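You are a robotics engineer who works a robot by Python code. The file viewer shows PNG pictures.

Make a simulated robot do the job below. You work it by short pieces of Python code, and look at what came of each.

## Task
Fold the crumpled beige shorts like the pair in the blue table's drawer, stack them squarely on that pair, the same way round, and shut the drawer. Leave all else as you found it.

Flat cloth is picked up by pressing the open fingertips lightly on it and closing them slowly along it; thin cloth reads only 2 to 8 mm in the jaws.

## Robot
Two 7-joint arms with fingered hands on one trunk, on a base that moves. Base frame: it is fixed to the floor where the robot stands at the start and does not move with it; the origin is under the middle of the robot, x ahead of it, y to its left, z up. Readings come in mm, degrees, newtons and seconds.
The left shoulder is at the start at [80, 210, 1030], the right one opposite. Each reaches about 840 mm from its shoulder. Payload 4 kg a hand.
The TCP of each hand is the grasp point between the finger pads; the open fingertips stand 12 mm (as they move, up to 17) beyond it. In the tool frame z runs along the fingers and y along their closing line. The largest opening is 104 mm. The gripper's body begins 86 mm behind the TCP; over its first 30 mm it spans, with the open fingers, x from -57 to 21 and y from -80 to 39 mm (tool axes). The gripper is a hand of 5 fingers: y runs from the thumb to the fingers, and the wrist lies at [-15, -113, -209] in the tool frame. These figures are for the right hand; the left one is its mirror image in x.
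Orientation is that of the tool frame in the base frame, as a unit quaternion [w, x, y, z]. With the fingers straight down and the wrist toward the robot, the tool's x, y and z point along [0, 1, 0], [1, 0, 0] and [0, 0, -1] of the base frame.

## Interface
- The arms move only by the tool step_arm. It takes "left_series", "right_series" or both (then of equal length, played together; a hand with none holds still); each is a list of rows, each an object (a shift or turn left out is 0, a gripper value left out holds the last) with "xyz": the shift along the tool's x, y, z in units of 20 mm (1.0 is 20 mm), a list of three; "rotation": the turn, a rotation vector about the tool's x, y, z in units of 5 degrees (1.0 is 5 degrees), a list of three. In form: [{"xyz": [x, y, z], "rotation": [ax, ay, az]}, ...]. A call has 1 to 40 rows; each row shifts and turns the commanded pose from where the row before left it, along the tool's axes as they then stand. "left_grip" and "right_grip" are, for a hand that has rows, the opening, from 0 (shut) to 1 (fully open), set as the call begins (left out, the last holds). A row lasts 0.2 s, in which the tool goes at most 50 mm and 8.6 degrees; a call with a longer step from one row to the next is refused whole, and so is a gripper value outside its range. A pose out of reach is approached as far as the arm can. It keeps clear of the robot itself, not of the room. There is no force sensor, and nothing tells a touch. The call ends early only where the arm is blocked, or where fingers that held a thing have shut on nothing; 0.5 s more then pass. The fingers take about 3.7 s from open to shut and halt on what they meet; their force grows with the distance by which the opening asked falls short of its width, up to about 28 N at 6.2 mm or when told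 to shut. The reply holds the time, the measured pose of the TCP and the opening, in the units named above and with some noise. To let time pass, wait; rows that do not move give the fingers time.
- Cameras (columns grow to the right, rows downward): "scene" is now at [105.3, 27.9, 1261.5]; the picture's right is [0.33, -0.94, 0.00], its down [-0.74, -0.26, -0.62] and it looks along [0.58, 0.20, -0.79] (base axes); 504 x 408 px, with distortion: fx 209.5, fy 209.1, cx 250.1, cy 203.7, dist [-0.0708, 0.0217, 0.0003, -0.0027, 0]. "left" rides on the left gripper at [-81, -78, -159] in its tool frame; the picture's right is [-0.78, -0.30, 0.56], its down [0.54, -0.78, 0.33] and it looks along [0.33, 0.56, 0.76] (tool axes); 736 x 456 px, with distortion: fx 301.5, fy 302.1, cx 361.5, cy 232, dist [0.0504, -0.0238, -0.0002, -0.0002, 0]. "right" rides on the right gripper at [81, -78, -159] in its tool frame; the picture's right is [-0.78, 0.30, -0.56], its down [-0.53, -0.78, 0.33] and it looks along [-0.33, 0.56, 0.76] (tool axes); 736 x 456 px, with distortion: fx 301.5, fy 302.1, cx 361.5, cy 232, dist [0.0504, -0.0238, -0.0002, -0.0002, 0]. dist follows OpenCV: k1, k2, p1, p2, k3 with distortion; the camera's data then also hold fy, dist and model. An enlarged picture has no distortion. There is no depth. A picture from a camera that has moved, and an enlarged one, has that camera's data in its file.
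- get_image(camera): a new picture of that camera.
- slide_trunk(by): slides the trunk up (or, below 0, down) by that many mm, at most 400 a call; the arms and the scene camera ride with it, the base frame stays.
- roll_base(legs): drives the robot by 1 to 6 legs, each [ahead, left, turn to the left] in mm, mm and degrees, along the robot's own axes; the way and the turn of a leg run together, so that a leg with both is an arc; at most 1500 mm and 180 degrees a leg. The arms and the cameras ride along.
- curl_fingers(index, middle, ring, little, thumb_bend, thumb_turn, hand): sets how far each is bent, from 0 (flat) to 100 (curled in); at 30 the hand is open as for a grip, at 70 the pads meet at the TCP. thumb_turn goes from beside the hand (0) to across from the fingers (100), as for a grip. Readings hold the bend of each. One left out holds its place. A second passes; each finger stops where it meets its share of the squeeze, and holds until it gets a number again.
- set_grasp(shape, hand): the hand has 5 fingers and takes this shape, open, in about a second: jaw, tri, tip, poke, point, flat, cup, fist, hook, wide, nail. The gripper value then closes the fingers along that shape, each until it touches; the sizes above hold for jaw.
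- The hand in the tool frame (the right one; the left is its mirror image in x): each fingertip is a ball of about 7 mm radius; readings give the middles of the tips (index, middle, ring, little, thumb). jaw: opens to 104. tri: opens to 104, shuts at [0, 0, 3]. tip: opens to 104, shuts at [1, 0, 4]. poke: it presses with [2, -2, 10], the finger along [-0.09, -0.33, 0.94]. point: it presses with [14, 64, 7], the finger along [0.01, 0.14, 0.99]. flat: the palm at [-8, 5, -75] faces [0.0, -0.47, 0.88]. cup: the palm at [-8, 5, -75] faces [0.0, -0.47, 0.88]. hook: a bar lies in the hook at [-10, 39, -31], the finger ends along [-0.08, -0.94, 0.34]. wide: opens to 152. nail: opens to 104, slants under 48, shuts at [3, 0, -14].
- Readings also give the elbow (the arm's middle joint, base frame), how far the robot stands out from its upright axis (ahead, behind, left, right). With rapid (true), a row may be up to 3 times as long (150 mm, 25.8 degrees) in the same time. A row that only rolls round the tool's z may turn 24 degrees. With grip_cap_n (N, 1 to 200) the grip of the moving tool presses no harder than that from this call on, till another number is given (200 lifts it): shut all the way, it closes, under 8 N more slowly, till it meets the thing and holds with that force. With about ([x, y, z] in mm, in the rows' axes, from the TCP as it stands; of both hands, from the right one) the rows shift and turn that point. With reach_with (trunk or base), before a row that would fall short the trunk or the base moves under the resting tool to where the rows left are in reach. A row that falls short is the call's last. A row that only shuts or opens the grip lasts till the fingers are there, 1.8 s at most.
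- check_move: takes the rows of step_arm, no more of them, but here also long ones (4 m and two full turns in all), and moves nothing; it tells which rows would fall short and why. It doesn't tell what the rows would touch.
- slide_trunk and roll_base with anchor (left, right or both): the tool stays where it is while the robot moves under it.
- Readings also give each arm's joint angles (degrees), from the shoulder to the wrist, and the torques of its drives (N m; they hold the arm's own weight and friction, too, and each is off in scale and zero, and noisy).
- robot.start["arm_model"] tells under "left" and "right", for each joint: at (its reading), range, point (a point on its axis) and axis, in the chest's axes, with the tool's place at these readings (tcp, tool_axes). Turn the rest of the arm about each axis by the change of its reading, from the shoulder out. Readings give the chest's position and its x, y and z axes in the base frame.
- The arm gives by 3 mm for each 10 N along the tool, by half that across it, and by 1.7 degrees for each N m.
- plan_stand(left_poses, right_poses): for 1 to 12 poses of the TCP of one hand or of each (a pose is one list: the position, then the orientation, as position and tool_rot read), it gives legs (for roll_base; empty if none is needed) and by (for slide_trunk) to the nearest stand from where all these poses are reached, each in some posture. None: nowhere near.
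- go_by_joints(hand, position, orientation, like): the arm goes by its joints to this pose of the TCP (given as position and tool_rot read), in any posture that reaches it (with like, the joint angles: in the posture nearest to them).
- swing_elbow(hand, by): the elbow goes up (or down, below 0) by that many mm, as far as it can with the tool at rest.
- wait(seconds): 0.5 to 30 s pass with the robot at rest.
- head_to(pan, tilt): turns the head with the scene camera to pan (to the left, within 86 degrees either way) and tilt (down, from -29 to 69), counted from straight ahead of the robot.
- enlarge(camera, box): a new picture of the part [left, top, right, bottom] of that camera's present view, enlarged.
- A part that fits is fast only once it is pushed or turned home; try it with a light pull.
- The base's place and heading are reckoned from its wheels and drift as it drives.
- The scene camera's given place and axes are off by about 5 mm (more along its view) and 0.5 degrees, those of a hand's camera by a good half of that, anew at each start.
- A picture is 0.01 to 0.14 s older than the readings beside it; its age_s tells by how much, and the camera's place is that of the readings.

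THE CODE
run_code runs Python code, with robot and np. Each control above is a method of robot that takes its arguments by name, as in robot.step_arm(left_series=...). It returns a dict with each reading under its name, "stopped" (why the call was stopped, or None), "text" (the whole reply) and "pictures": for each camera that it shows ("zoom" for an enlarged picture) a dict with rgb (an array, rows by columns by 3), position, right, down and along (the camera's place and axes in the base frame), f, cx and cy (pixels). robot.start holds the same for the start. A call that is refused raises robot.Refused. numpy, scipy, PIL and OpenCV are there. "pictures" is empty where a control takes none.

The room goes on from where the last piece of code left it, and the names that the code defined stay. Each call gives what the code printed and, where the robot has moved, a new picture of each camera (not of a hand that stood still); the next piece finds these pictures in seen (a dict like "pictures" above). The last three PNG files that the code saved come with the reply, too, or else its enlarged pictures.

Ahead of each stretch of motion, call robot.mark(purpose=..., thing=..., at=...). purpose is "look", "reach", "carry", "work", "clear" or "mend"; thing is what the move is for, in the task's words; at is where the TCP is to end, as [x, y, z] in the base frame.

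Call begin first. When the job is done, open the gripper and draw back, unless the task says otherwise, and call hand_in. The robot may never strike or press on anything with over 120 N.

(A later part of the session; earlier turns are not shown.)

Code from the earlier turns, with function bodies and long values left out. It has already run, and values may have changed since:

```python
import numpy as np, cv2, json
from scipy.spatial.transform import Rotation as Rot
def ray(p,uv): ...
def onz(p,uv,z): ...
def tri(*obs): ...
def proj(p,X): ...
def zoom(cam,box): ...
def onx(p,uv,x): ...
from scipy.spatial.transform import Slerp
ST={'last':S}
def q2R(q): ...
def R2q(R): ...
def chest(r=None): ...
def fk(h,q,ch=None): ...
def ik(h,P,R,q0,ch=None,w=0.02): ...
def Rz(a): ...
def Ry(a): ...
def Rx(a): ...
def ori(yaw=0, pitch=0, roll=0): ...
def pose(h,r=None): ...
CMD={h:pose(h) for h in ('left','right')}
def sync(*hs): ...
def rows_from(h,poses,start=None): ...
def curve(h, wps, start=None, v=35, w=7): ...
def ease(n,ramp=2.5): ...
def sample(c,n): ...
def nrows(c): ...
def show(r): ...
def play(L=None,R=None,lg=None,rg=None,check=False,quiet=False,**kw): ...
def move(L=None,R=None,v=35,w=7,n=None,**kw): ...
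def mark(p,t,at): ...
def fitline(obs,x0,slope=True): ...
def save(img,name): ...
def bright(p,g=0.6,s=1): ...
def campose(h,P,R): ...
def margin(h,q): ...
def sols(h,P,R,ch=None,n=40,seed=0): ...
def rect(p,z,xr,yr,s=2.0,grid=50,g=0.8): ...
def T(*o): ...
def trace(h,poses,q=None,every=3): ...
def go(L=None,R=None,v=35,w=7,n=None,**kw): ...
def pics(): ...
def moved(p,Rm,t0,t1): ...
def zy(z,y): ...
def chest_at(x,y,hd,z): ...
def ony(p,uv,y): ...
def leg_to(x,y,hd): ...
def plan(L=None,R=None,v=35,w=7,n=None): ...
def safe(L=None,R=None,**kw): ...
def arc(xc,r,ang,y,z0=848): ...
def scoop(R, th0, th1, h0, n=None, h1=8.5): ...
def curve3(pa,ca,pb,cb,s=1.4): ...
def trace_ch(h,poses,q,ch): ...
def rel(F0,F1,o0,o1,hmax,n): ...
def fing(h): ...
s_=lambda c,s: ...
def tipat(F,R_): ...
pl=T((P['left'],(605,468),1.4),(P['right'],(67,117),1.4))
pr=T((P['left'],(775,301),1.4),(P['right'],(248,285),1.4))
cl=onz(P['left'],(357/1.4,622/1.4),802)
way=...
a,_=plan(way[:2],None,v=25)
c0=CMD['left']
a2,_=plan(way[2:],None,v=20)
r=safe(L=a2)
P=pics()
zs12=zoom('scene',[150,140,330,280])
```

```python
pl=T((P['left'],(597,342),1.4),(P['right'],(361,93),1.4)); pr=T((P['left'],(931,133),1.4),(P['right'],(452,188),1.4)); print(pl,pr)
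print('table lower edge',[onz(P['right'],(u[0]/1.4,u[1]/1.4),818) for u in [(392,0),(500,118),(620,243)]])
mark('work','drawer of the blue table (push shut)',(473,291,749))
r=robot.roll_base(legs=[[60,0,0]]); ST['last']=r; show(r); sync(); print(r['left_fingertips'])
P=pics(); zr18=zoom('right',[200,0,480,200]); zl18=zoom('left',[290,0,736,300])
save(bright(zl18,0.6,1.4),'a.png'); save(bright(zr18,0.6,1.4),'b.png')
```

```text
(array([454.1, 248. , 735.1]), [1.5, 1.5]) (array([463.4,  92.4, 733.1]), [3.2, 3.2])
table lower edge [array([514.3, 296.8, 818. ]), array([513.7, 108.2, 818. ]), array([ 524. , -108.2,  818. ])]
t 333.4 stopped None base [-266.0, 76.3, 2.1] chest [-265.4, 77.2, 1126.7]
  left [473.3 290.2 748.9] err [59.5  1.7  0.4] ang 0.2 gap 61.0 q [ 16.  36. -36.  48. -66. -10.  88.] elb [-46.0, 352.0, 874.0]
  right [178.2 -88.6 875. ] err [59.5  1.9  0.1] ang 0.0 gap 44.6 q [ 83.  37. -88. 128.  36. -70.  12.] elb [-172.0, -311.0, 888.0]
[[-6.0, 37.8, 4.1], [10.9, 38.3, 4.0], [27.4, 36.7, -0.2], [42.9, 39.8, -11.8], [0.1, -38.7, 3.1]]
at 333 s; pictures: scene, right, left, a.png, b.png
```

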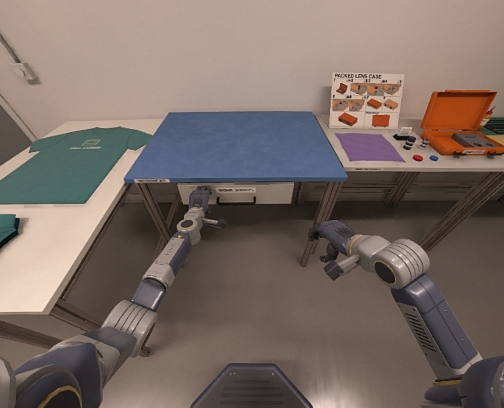

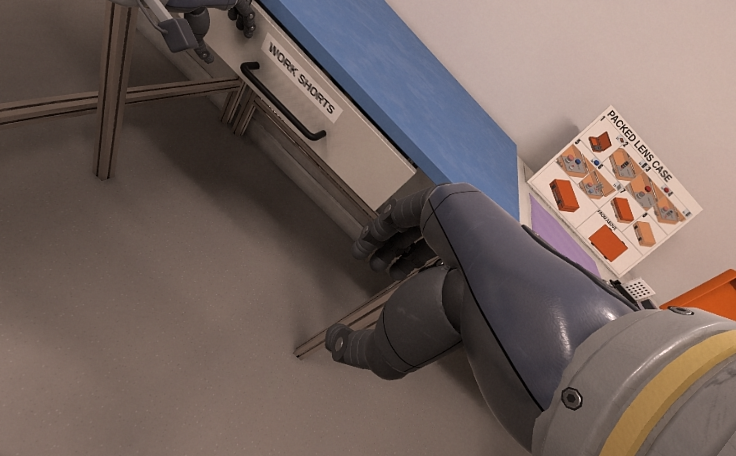

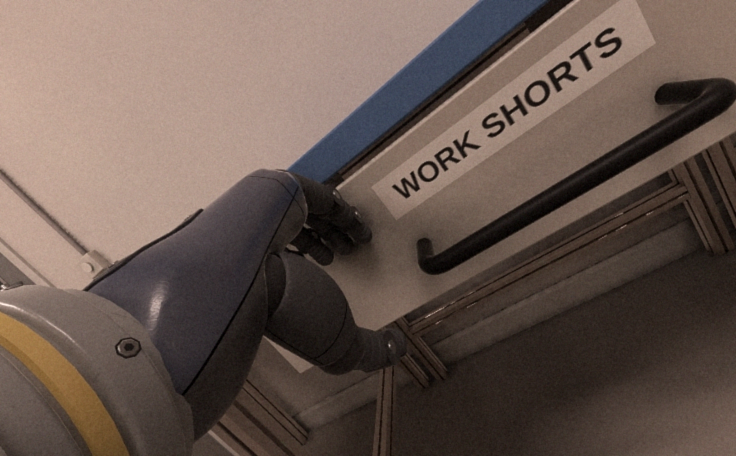

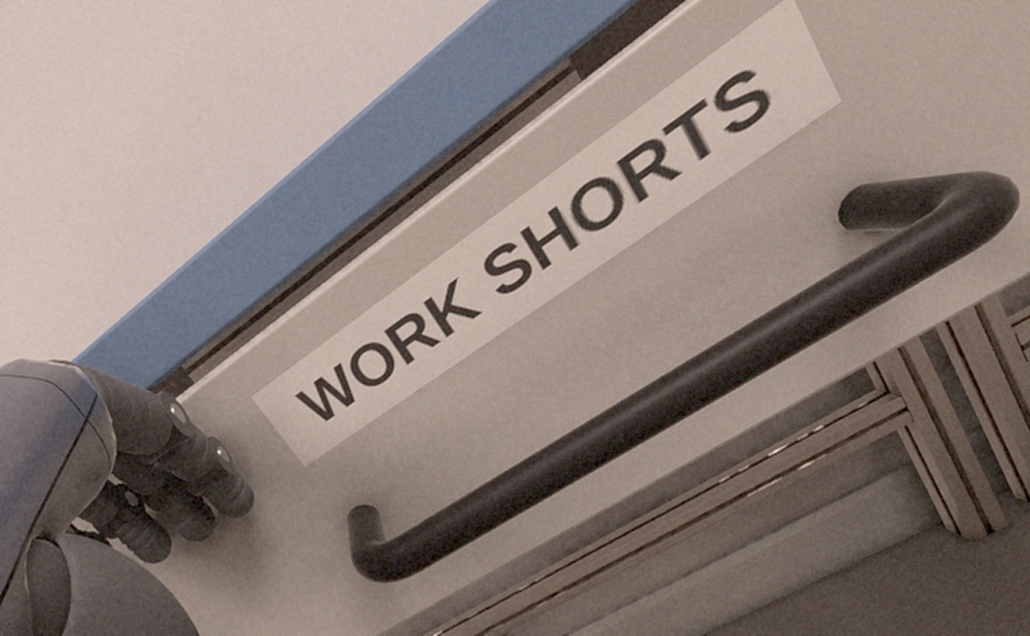

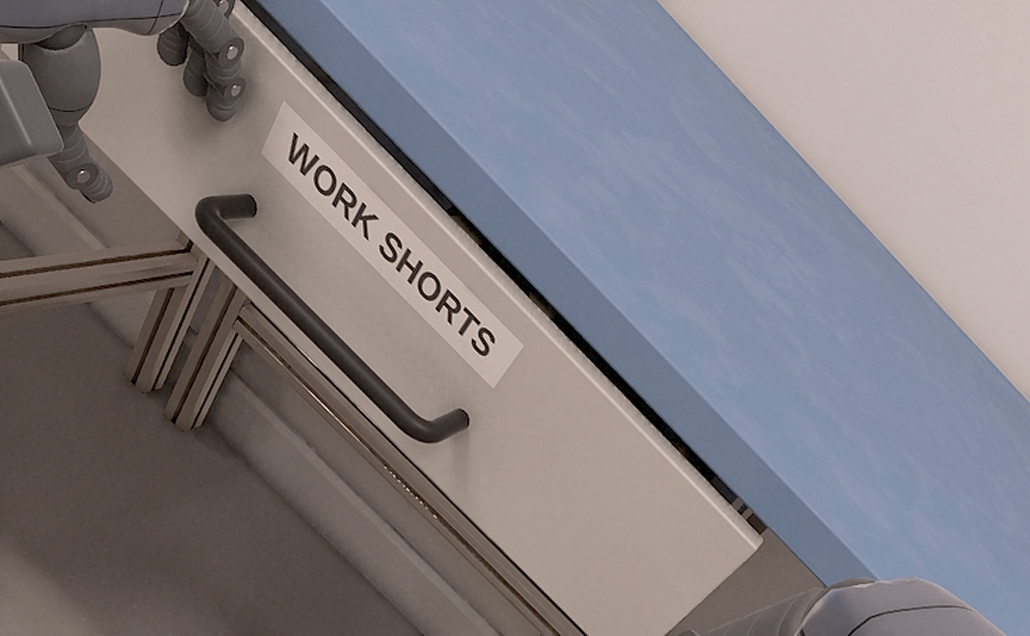

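```python
pl=T((zl18,(364,515),1.4),(zr18,(252,206),1.4)); pr=T((zl18,(847,208),1.4),(zr18,(463,418),1.4)); print(pl,pr)
p_,R_=CMD['left']; F0=p_+38.3*R_[:,1]+3.5*R_[:,2]; print(F0)
w=[tipat(F0+[8,0.3,-7],ori(1,47)),tipat(F0+[24,1,-10],ori(1,49))]
a,_=plan(w,None,v=5,w=2.5); print(len(a))
mark('work','drawer of the blue table (push shut)',w[-1][0])
r=safe(L=a); print(r['left_fingertips'],r['left_bend'],r['left_joint torques'])
P=pics(); zr19=zoom('right',[200,0,480,200]); zl19=zoom('left',[290,0,736,300])
save(bright(zl19,0.6,1.4),'a.png'); save(bright(zr19,0.6,1.4),'b.png')
```

```text
(array([516. , 251.5, 735.6]), [1.5, 1.5]) (array([528.2,  95.2, 733.5]), [2.3, 2.3])
[504.5 290.9 771.4]
9
t 335.7 stopped None base [-266.1, 76.3, 2.2] chest [-266.6, 77.0, 1126.4]
  left [498.5 291.3 735.4] err [-2.2 -0.1  0.6] ang 0.4 gap 59.6 q [  13.   44.  -51.   28. -118.  -24.  158.] elb [-8.0, 357.0, 902.0]
  right [177.4 -88.6 875.4] err [-0.8  0.   0.4] ang 0.1 gap 44.6 q [ 83.  37. -88. 128.  36. -70.  12.] elb [-172.0, -312.0, 887.0]
[[-6.3, 35.7, 4.3], [11.0, 36.6, 4.1], [27.4, 36.7, -0.2], [42.9, 39.8, -11.8], [0.1, -38.7, 3.1]] [48.0, 48.0, 47.0, 47.0, 47.0, 100.0] [-0.52, 15.71, 0.8, 5.71, -0.1, -1.24, 0.01]
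at 336 s; pictures: scene, left, a.png, b.png
```

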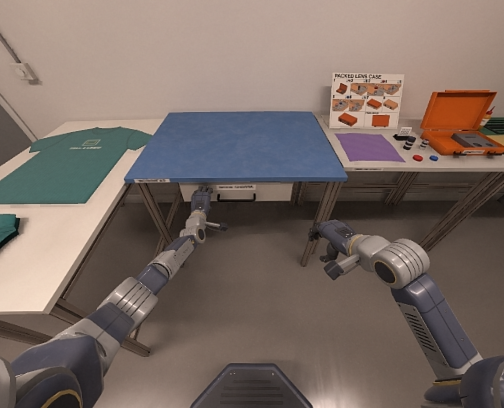

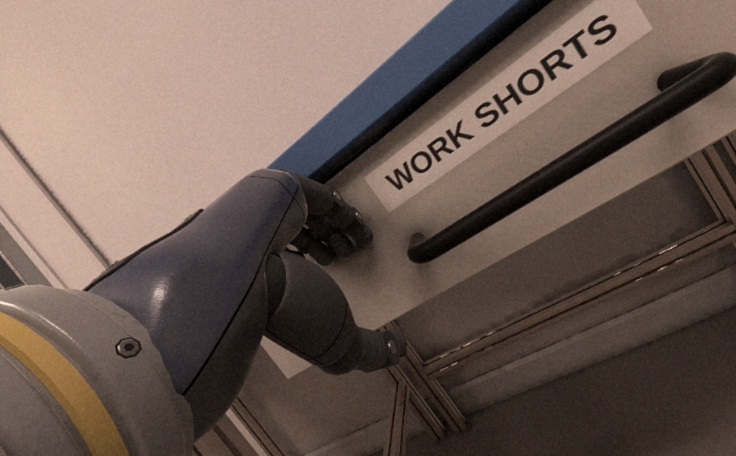

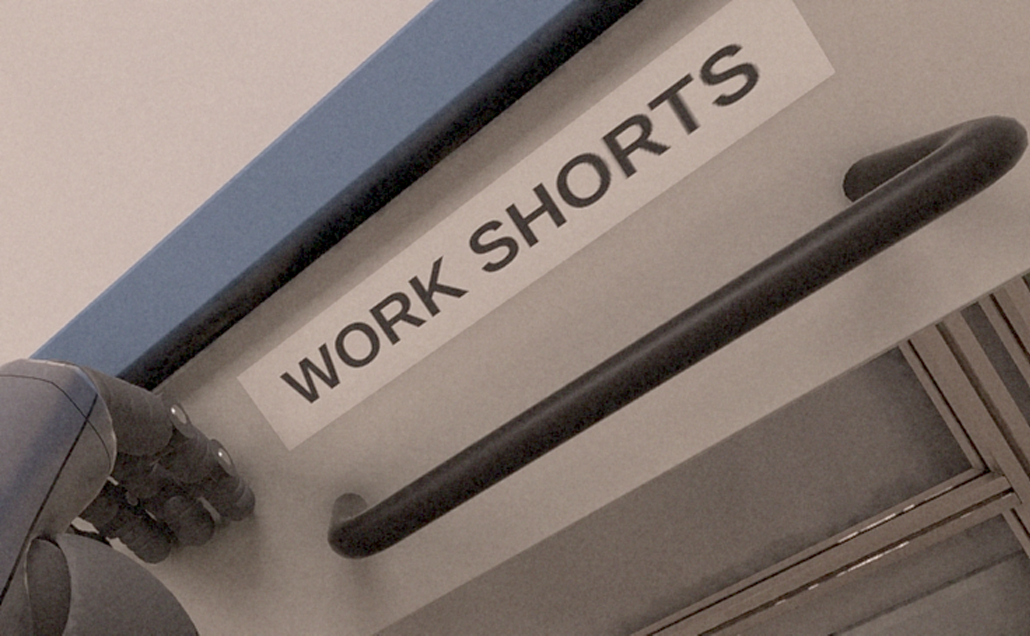

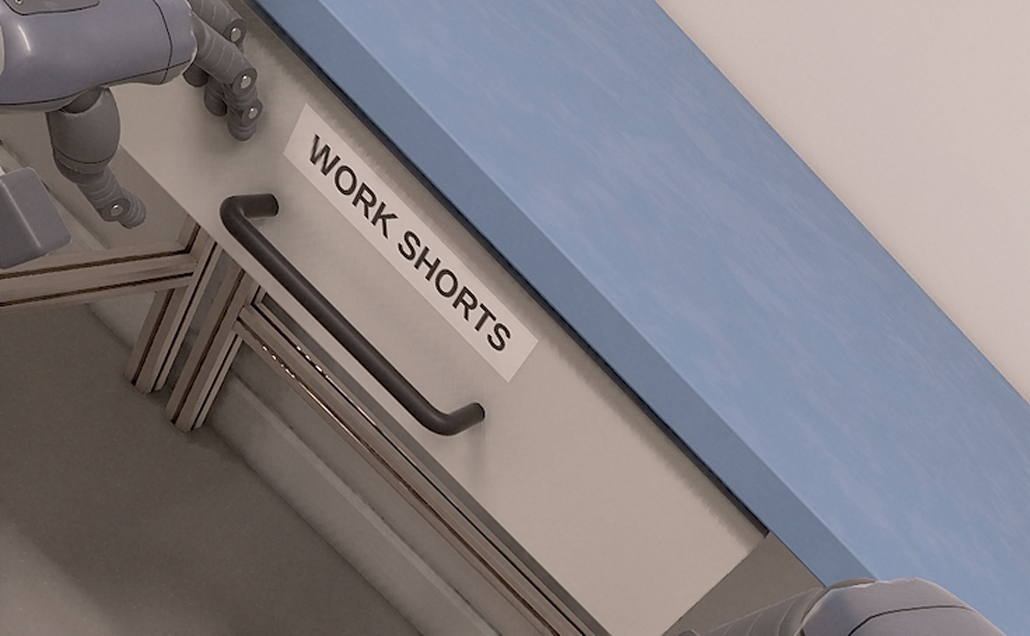

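```python
S0=robot.start['pictures']['scene']; print(S0['position'])
zs13=zoom('scene',[160,160,310,230])
def edgeinfo(p,name):
    a=rect(p,733.5,(440,680),(-120,420),2.0,grid=50,g=0.7); b=rect(p,840,(440,600),(-120,420),2.0,grid=50,g=0.7)
    save(np.vstack([b,a]),name)
edgeinfo(S0,'a.png'); edgeinfo(zs13,'b.png')
pl=T((zl19,(350,503),1.4),(zr19,(274,204),1.4)); pr=T((zl19,(852,183),1.4),(zr19,(479,411),1.4)); print(pl,pr)
```

```text
[ 105.3   27.9 1261.5]
(array([531.5, 251.3, 736.8]), [1.3, 1.3]) (array([545.8,  96.1, 733.9]), [2.3, 2.3])
at 336 s; pictures: a.png, b.png
```

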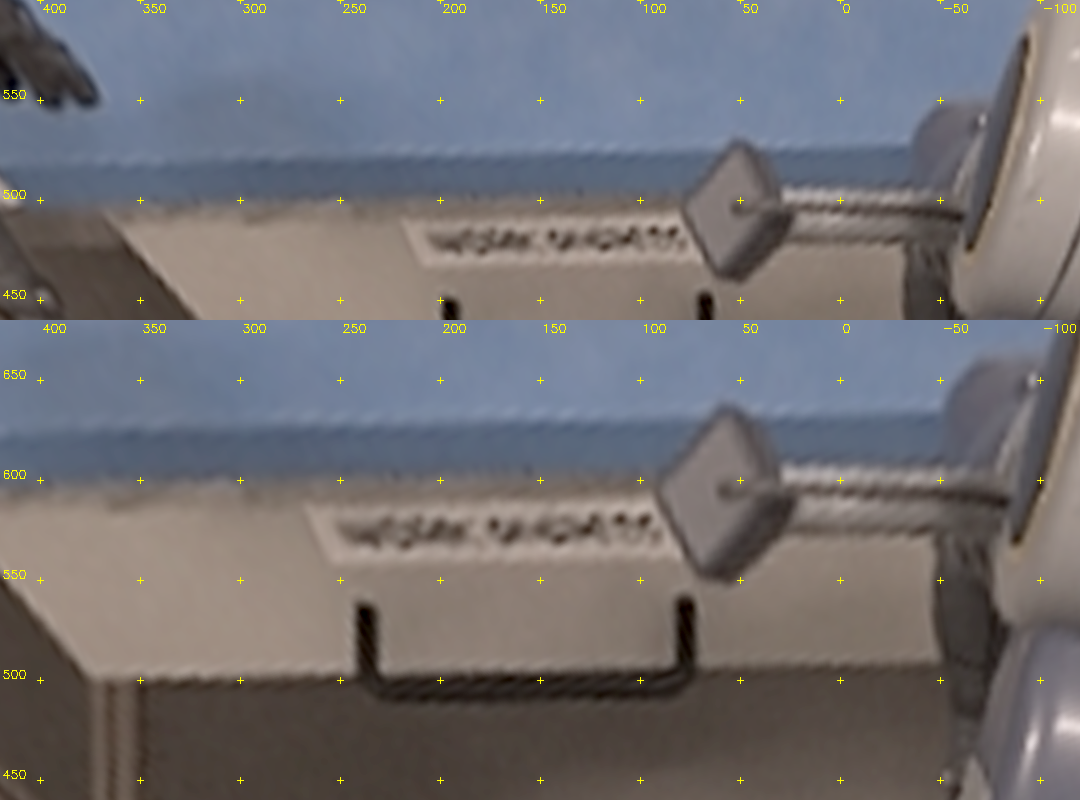

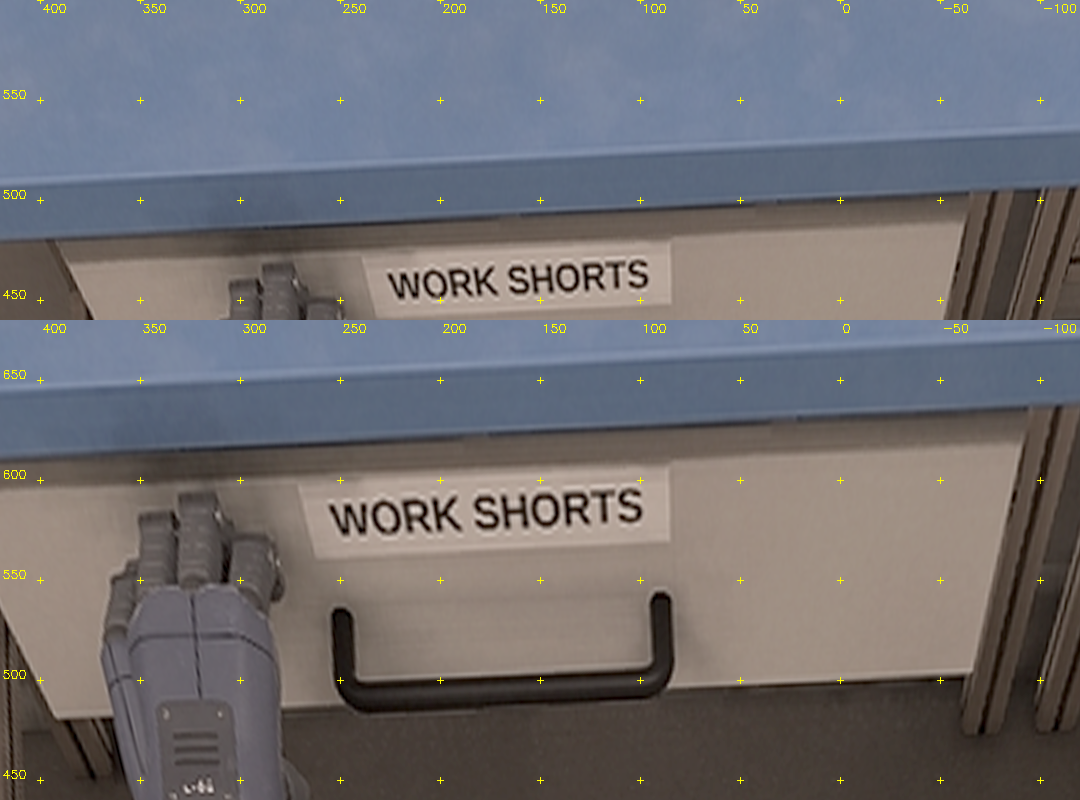

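```python
w=[((455,291,742),ori(0,44)),((370,292,800),ori(-8,33)),((300,292,860),ori(-12,26))]
a,_=plan(w,None,v=32); b=[CMD['right']]*len(a)
mark('clear','drawer of the blue table',w[-1][0])
r=safe(a,b,lg=1,rg=1)
P=pics(); zs14=zoom('scene',[160,160,310,230])
edgeinfo(zs14,'b.png'); save(bright(P['scene'],0.8,2),'s.png'); save(bright(S0,0.8,2),'a.png')
```

```text
t 338.9 stopped None base [-266.1, 76.3, 2.2] chest [-265.9, 77.7, 1126.1]
  left [299.5 291.6 859.9] err [-0.5 -0.4 -0.1] ang 0.2 gap 96.4 q [  62.   76. -107.  104.   12.  -33.   71.] elb [-88.0, 563.0, 1060.0]
  right [178.  -88.1 875.1] err [-0.2  0.5  0.1] ang 0.2 gap 94.3 q [ 83.  37. -88. 128.  36. -70.  12.] elb [-172.0, -311.0, 887.0]
at 340 s; pictures: scene, right, left, b.png, s.png, a.png
```

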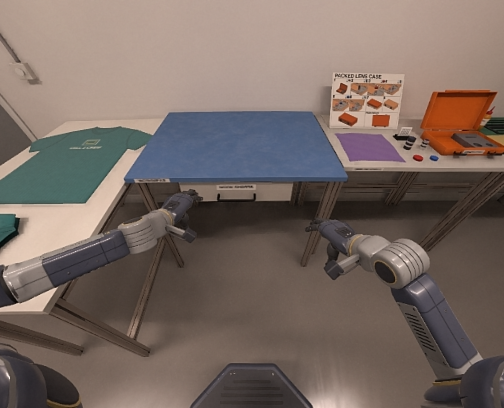

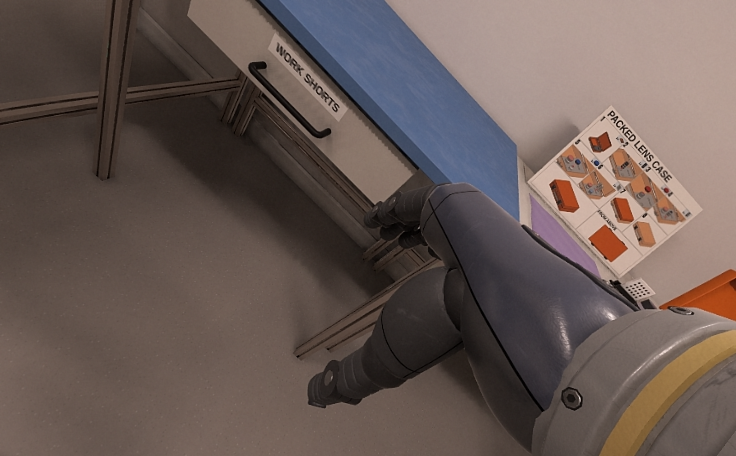

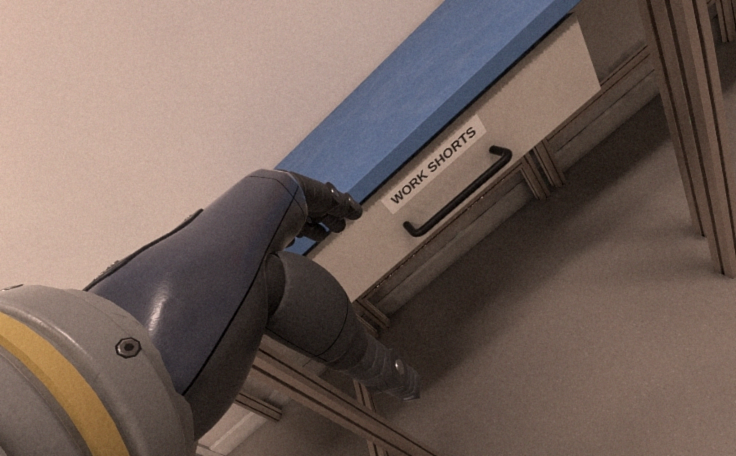

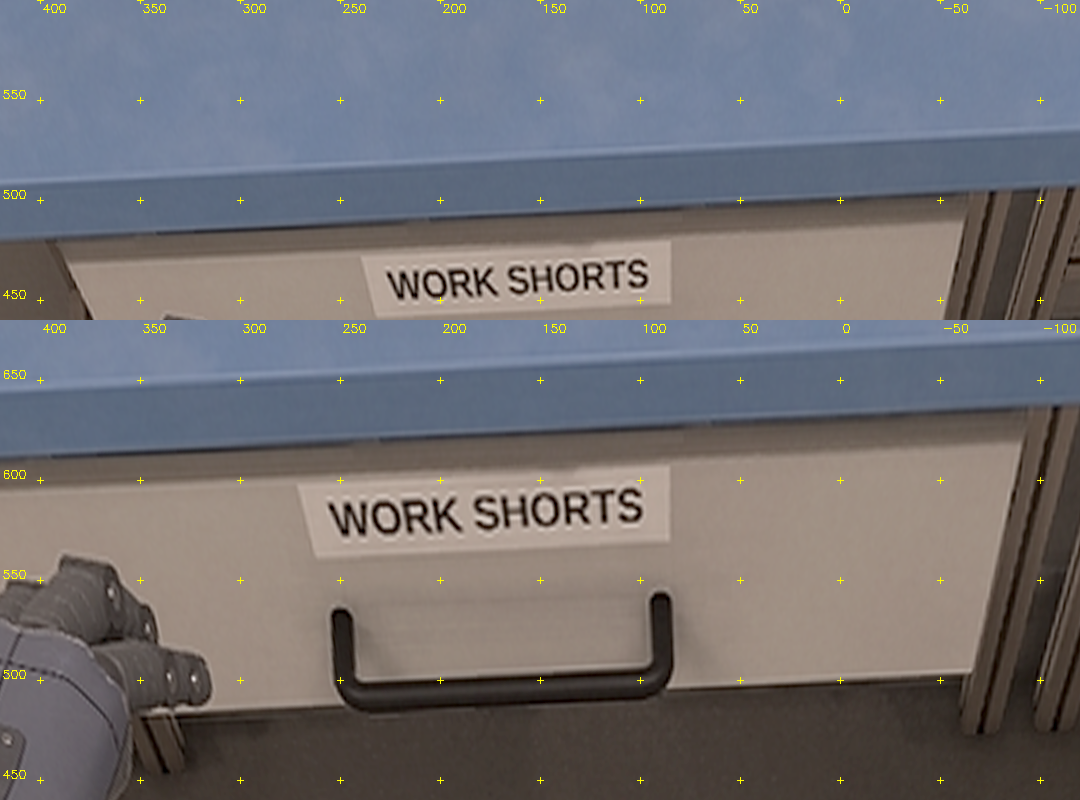

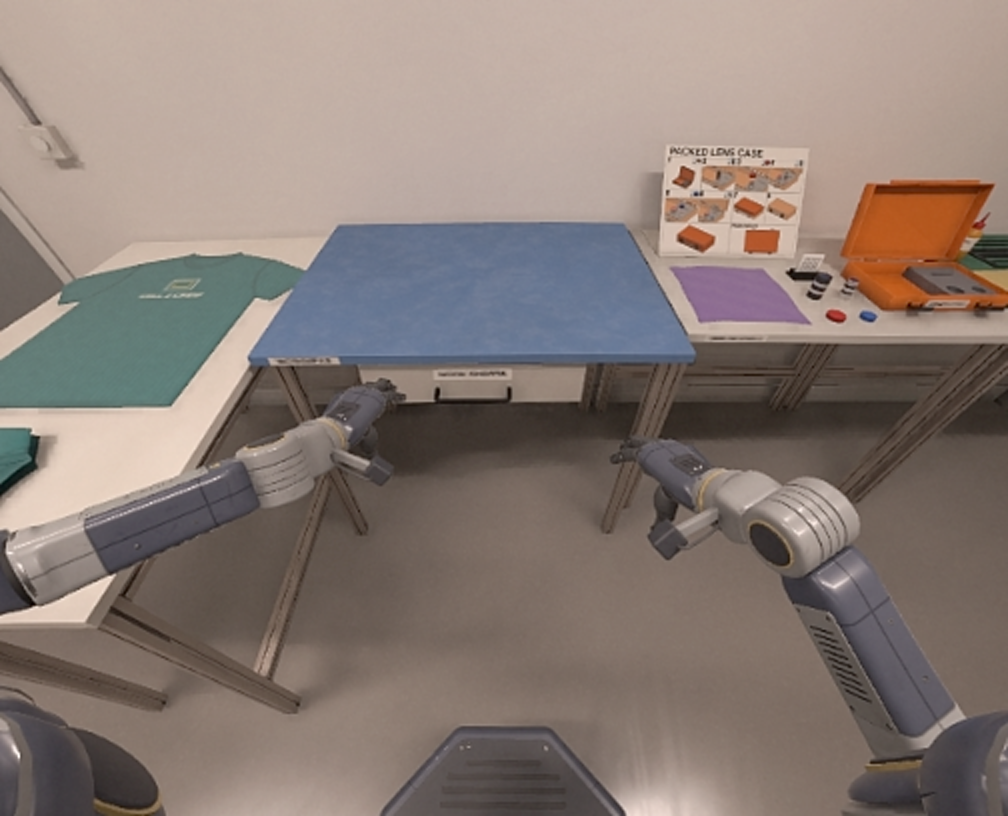

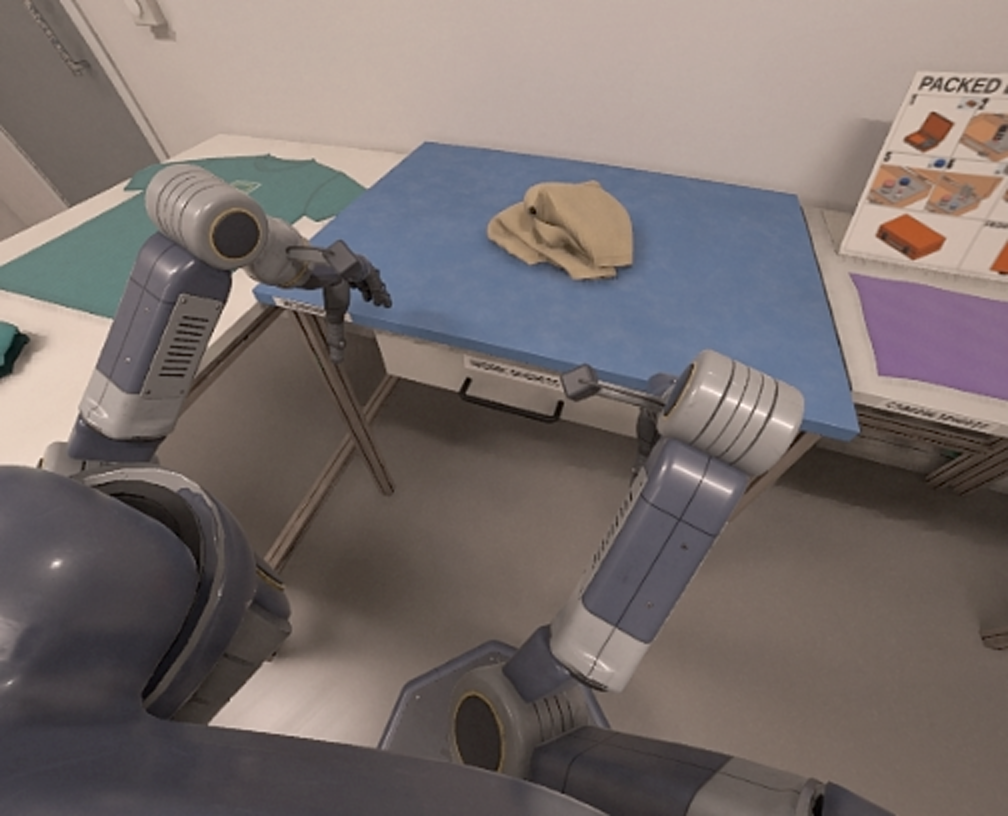

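Request:
hand_in()

```text
Handed in.
```

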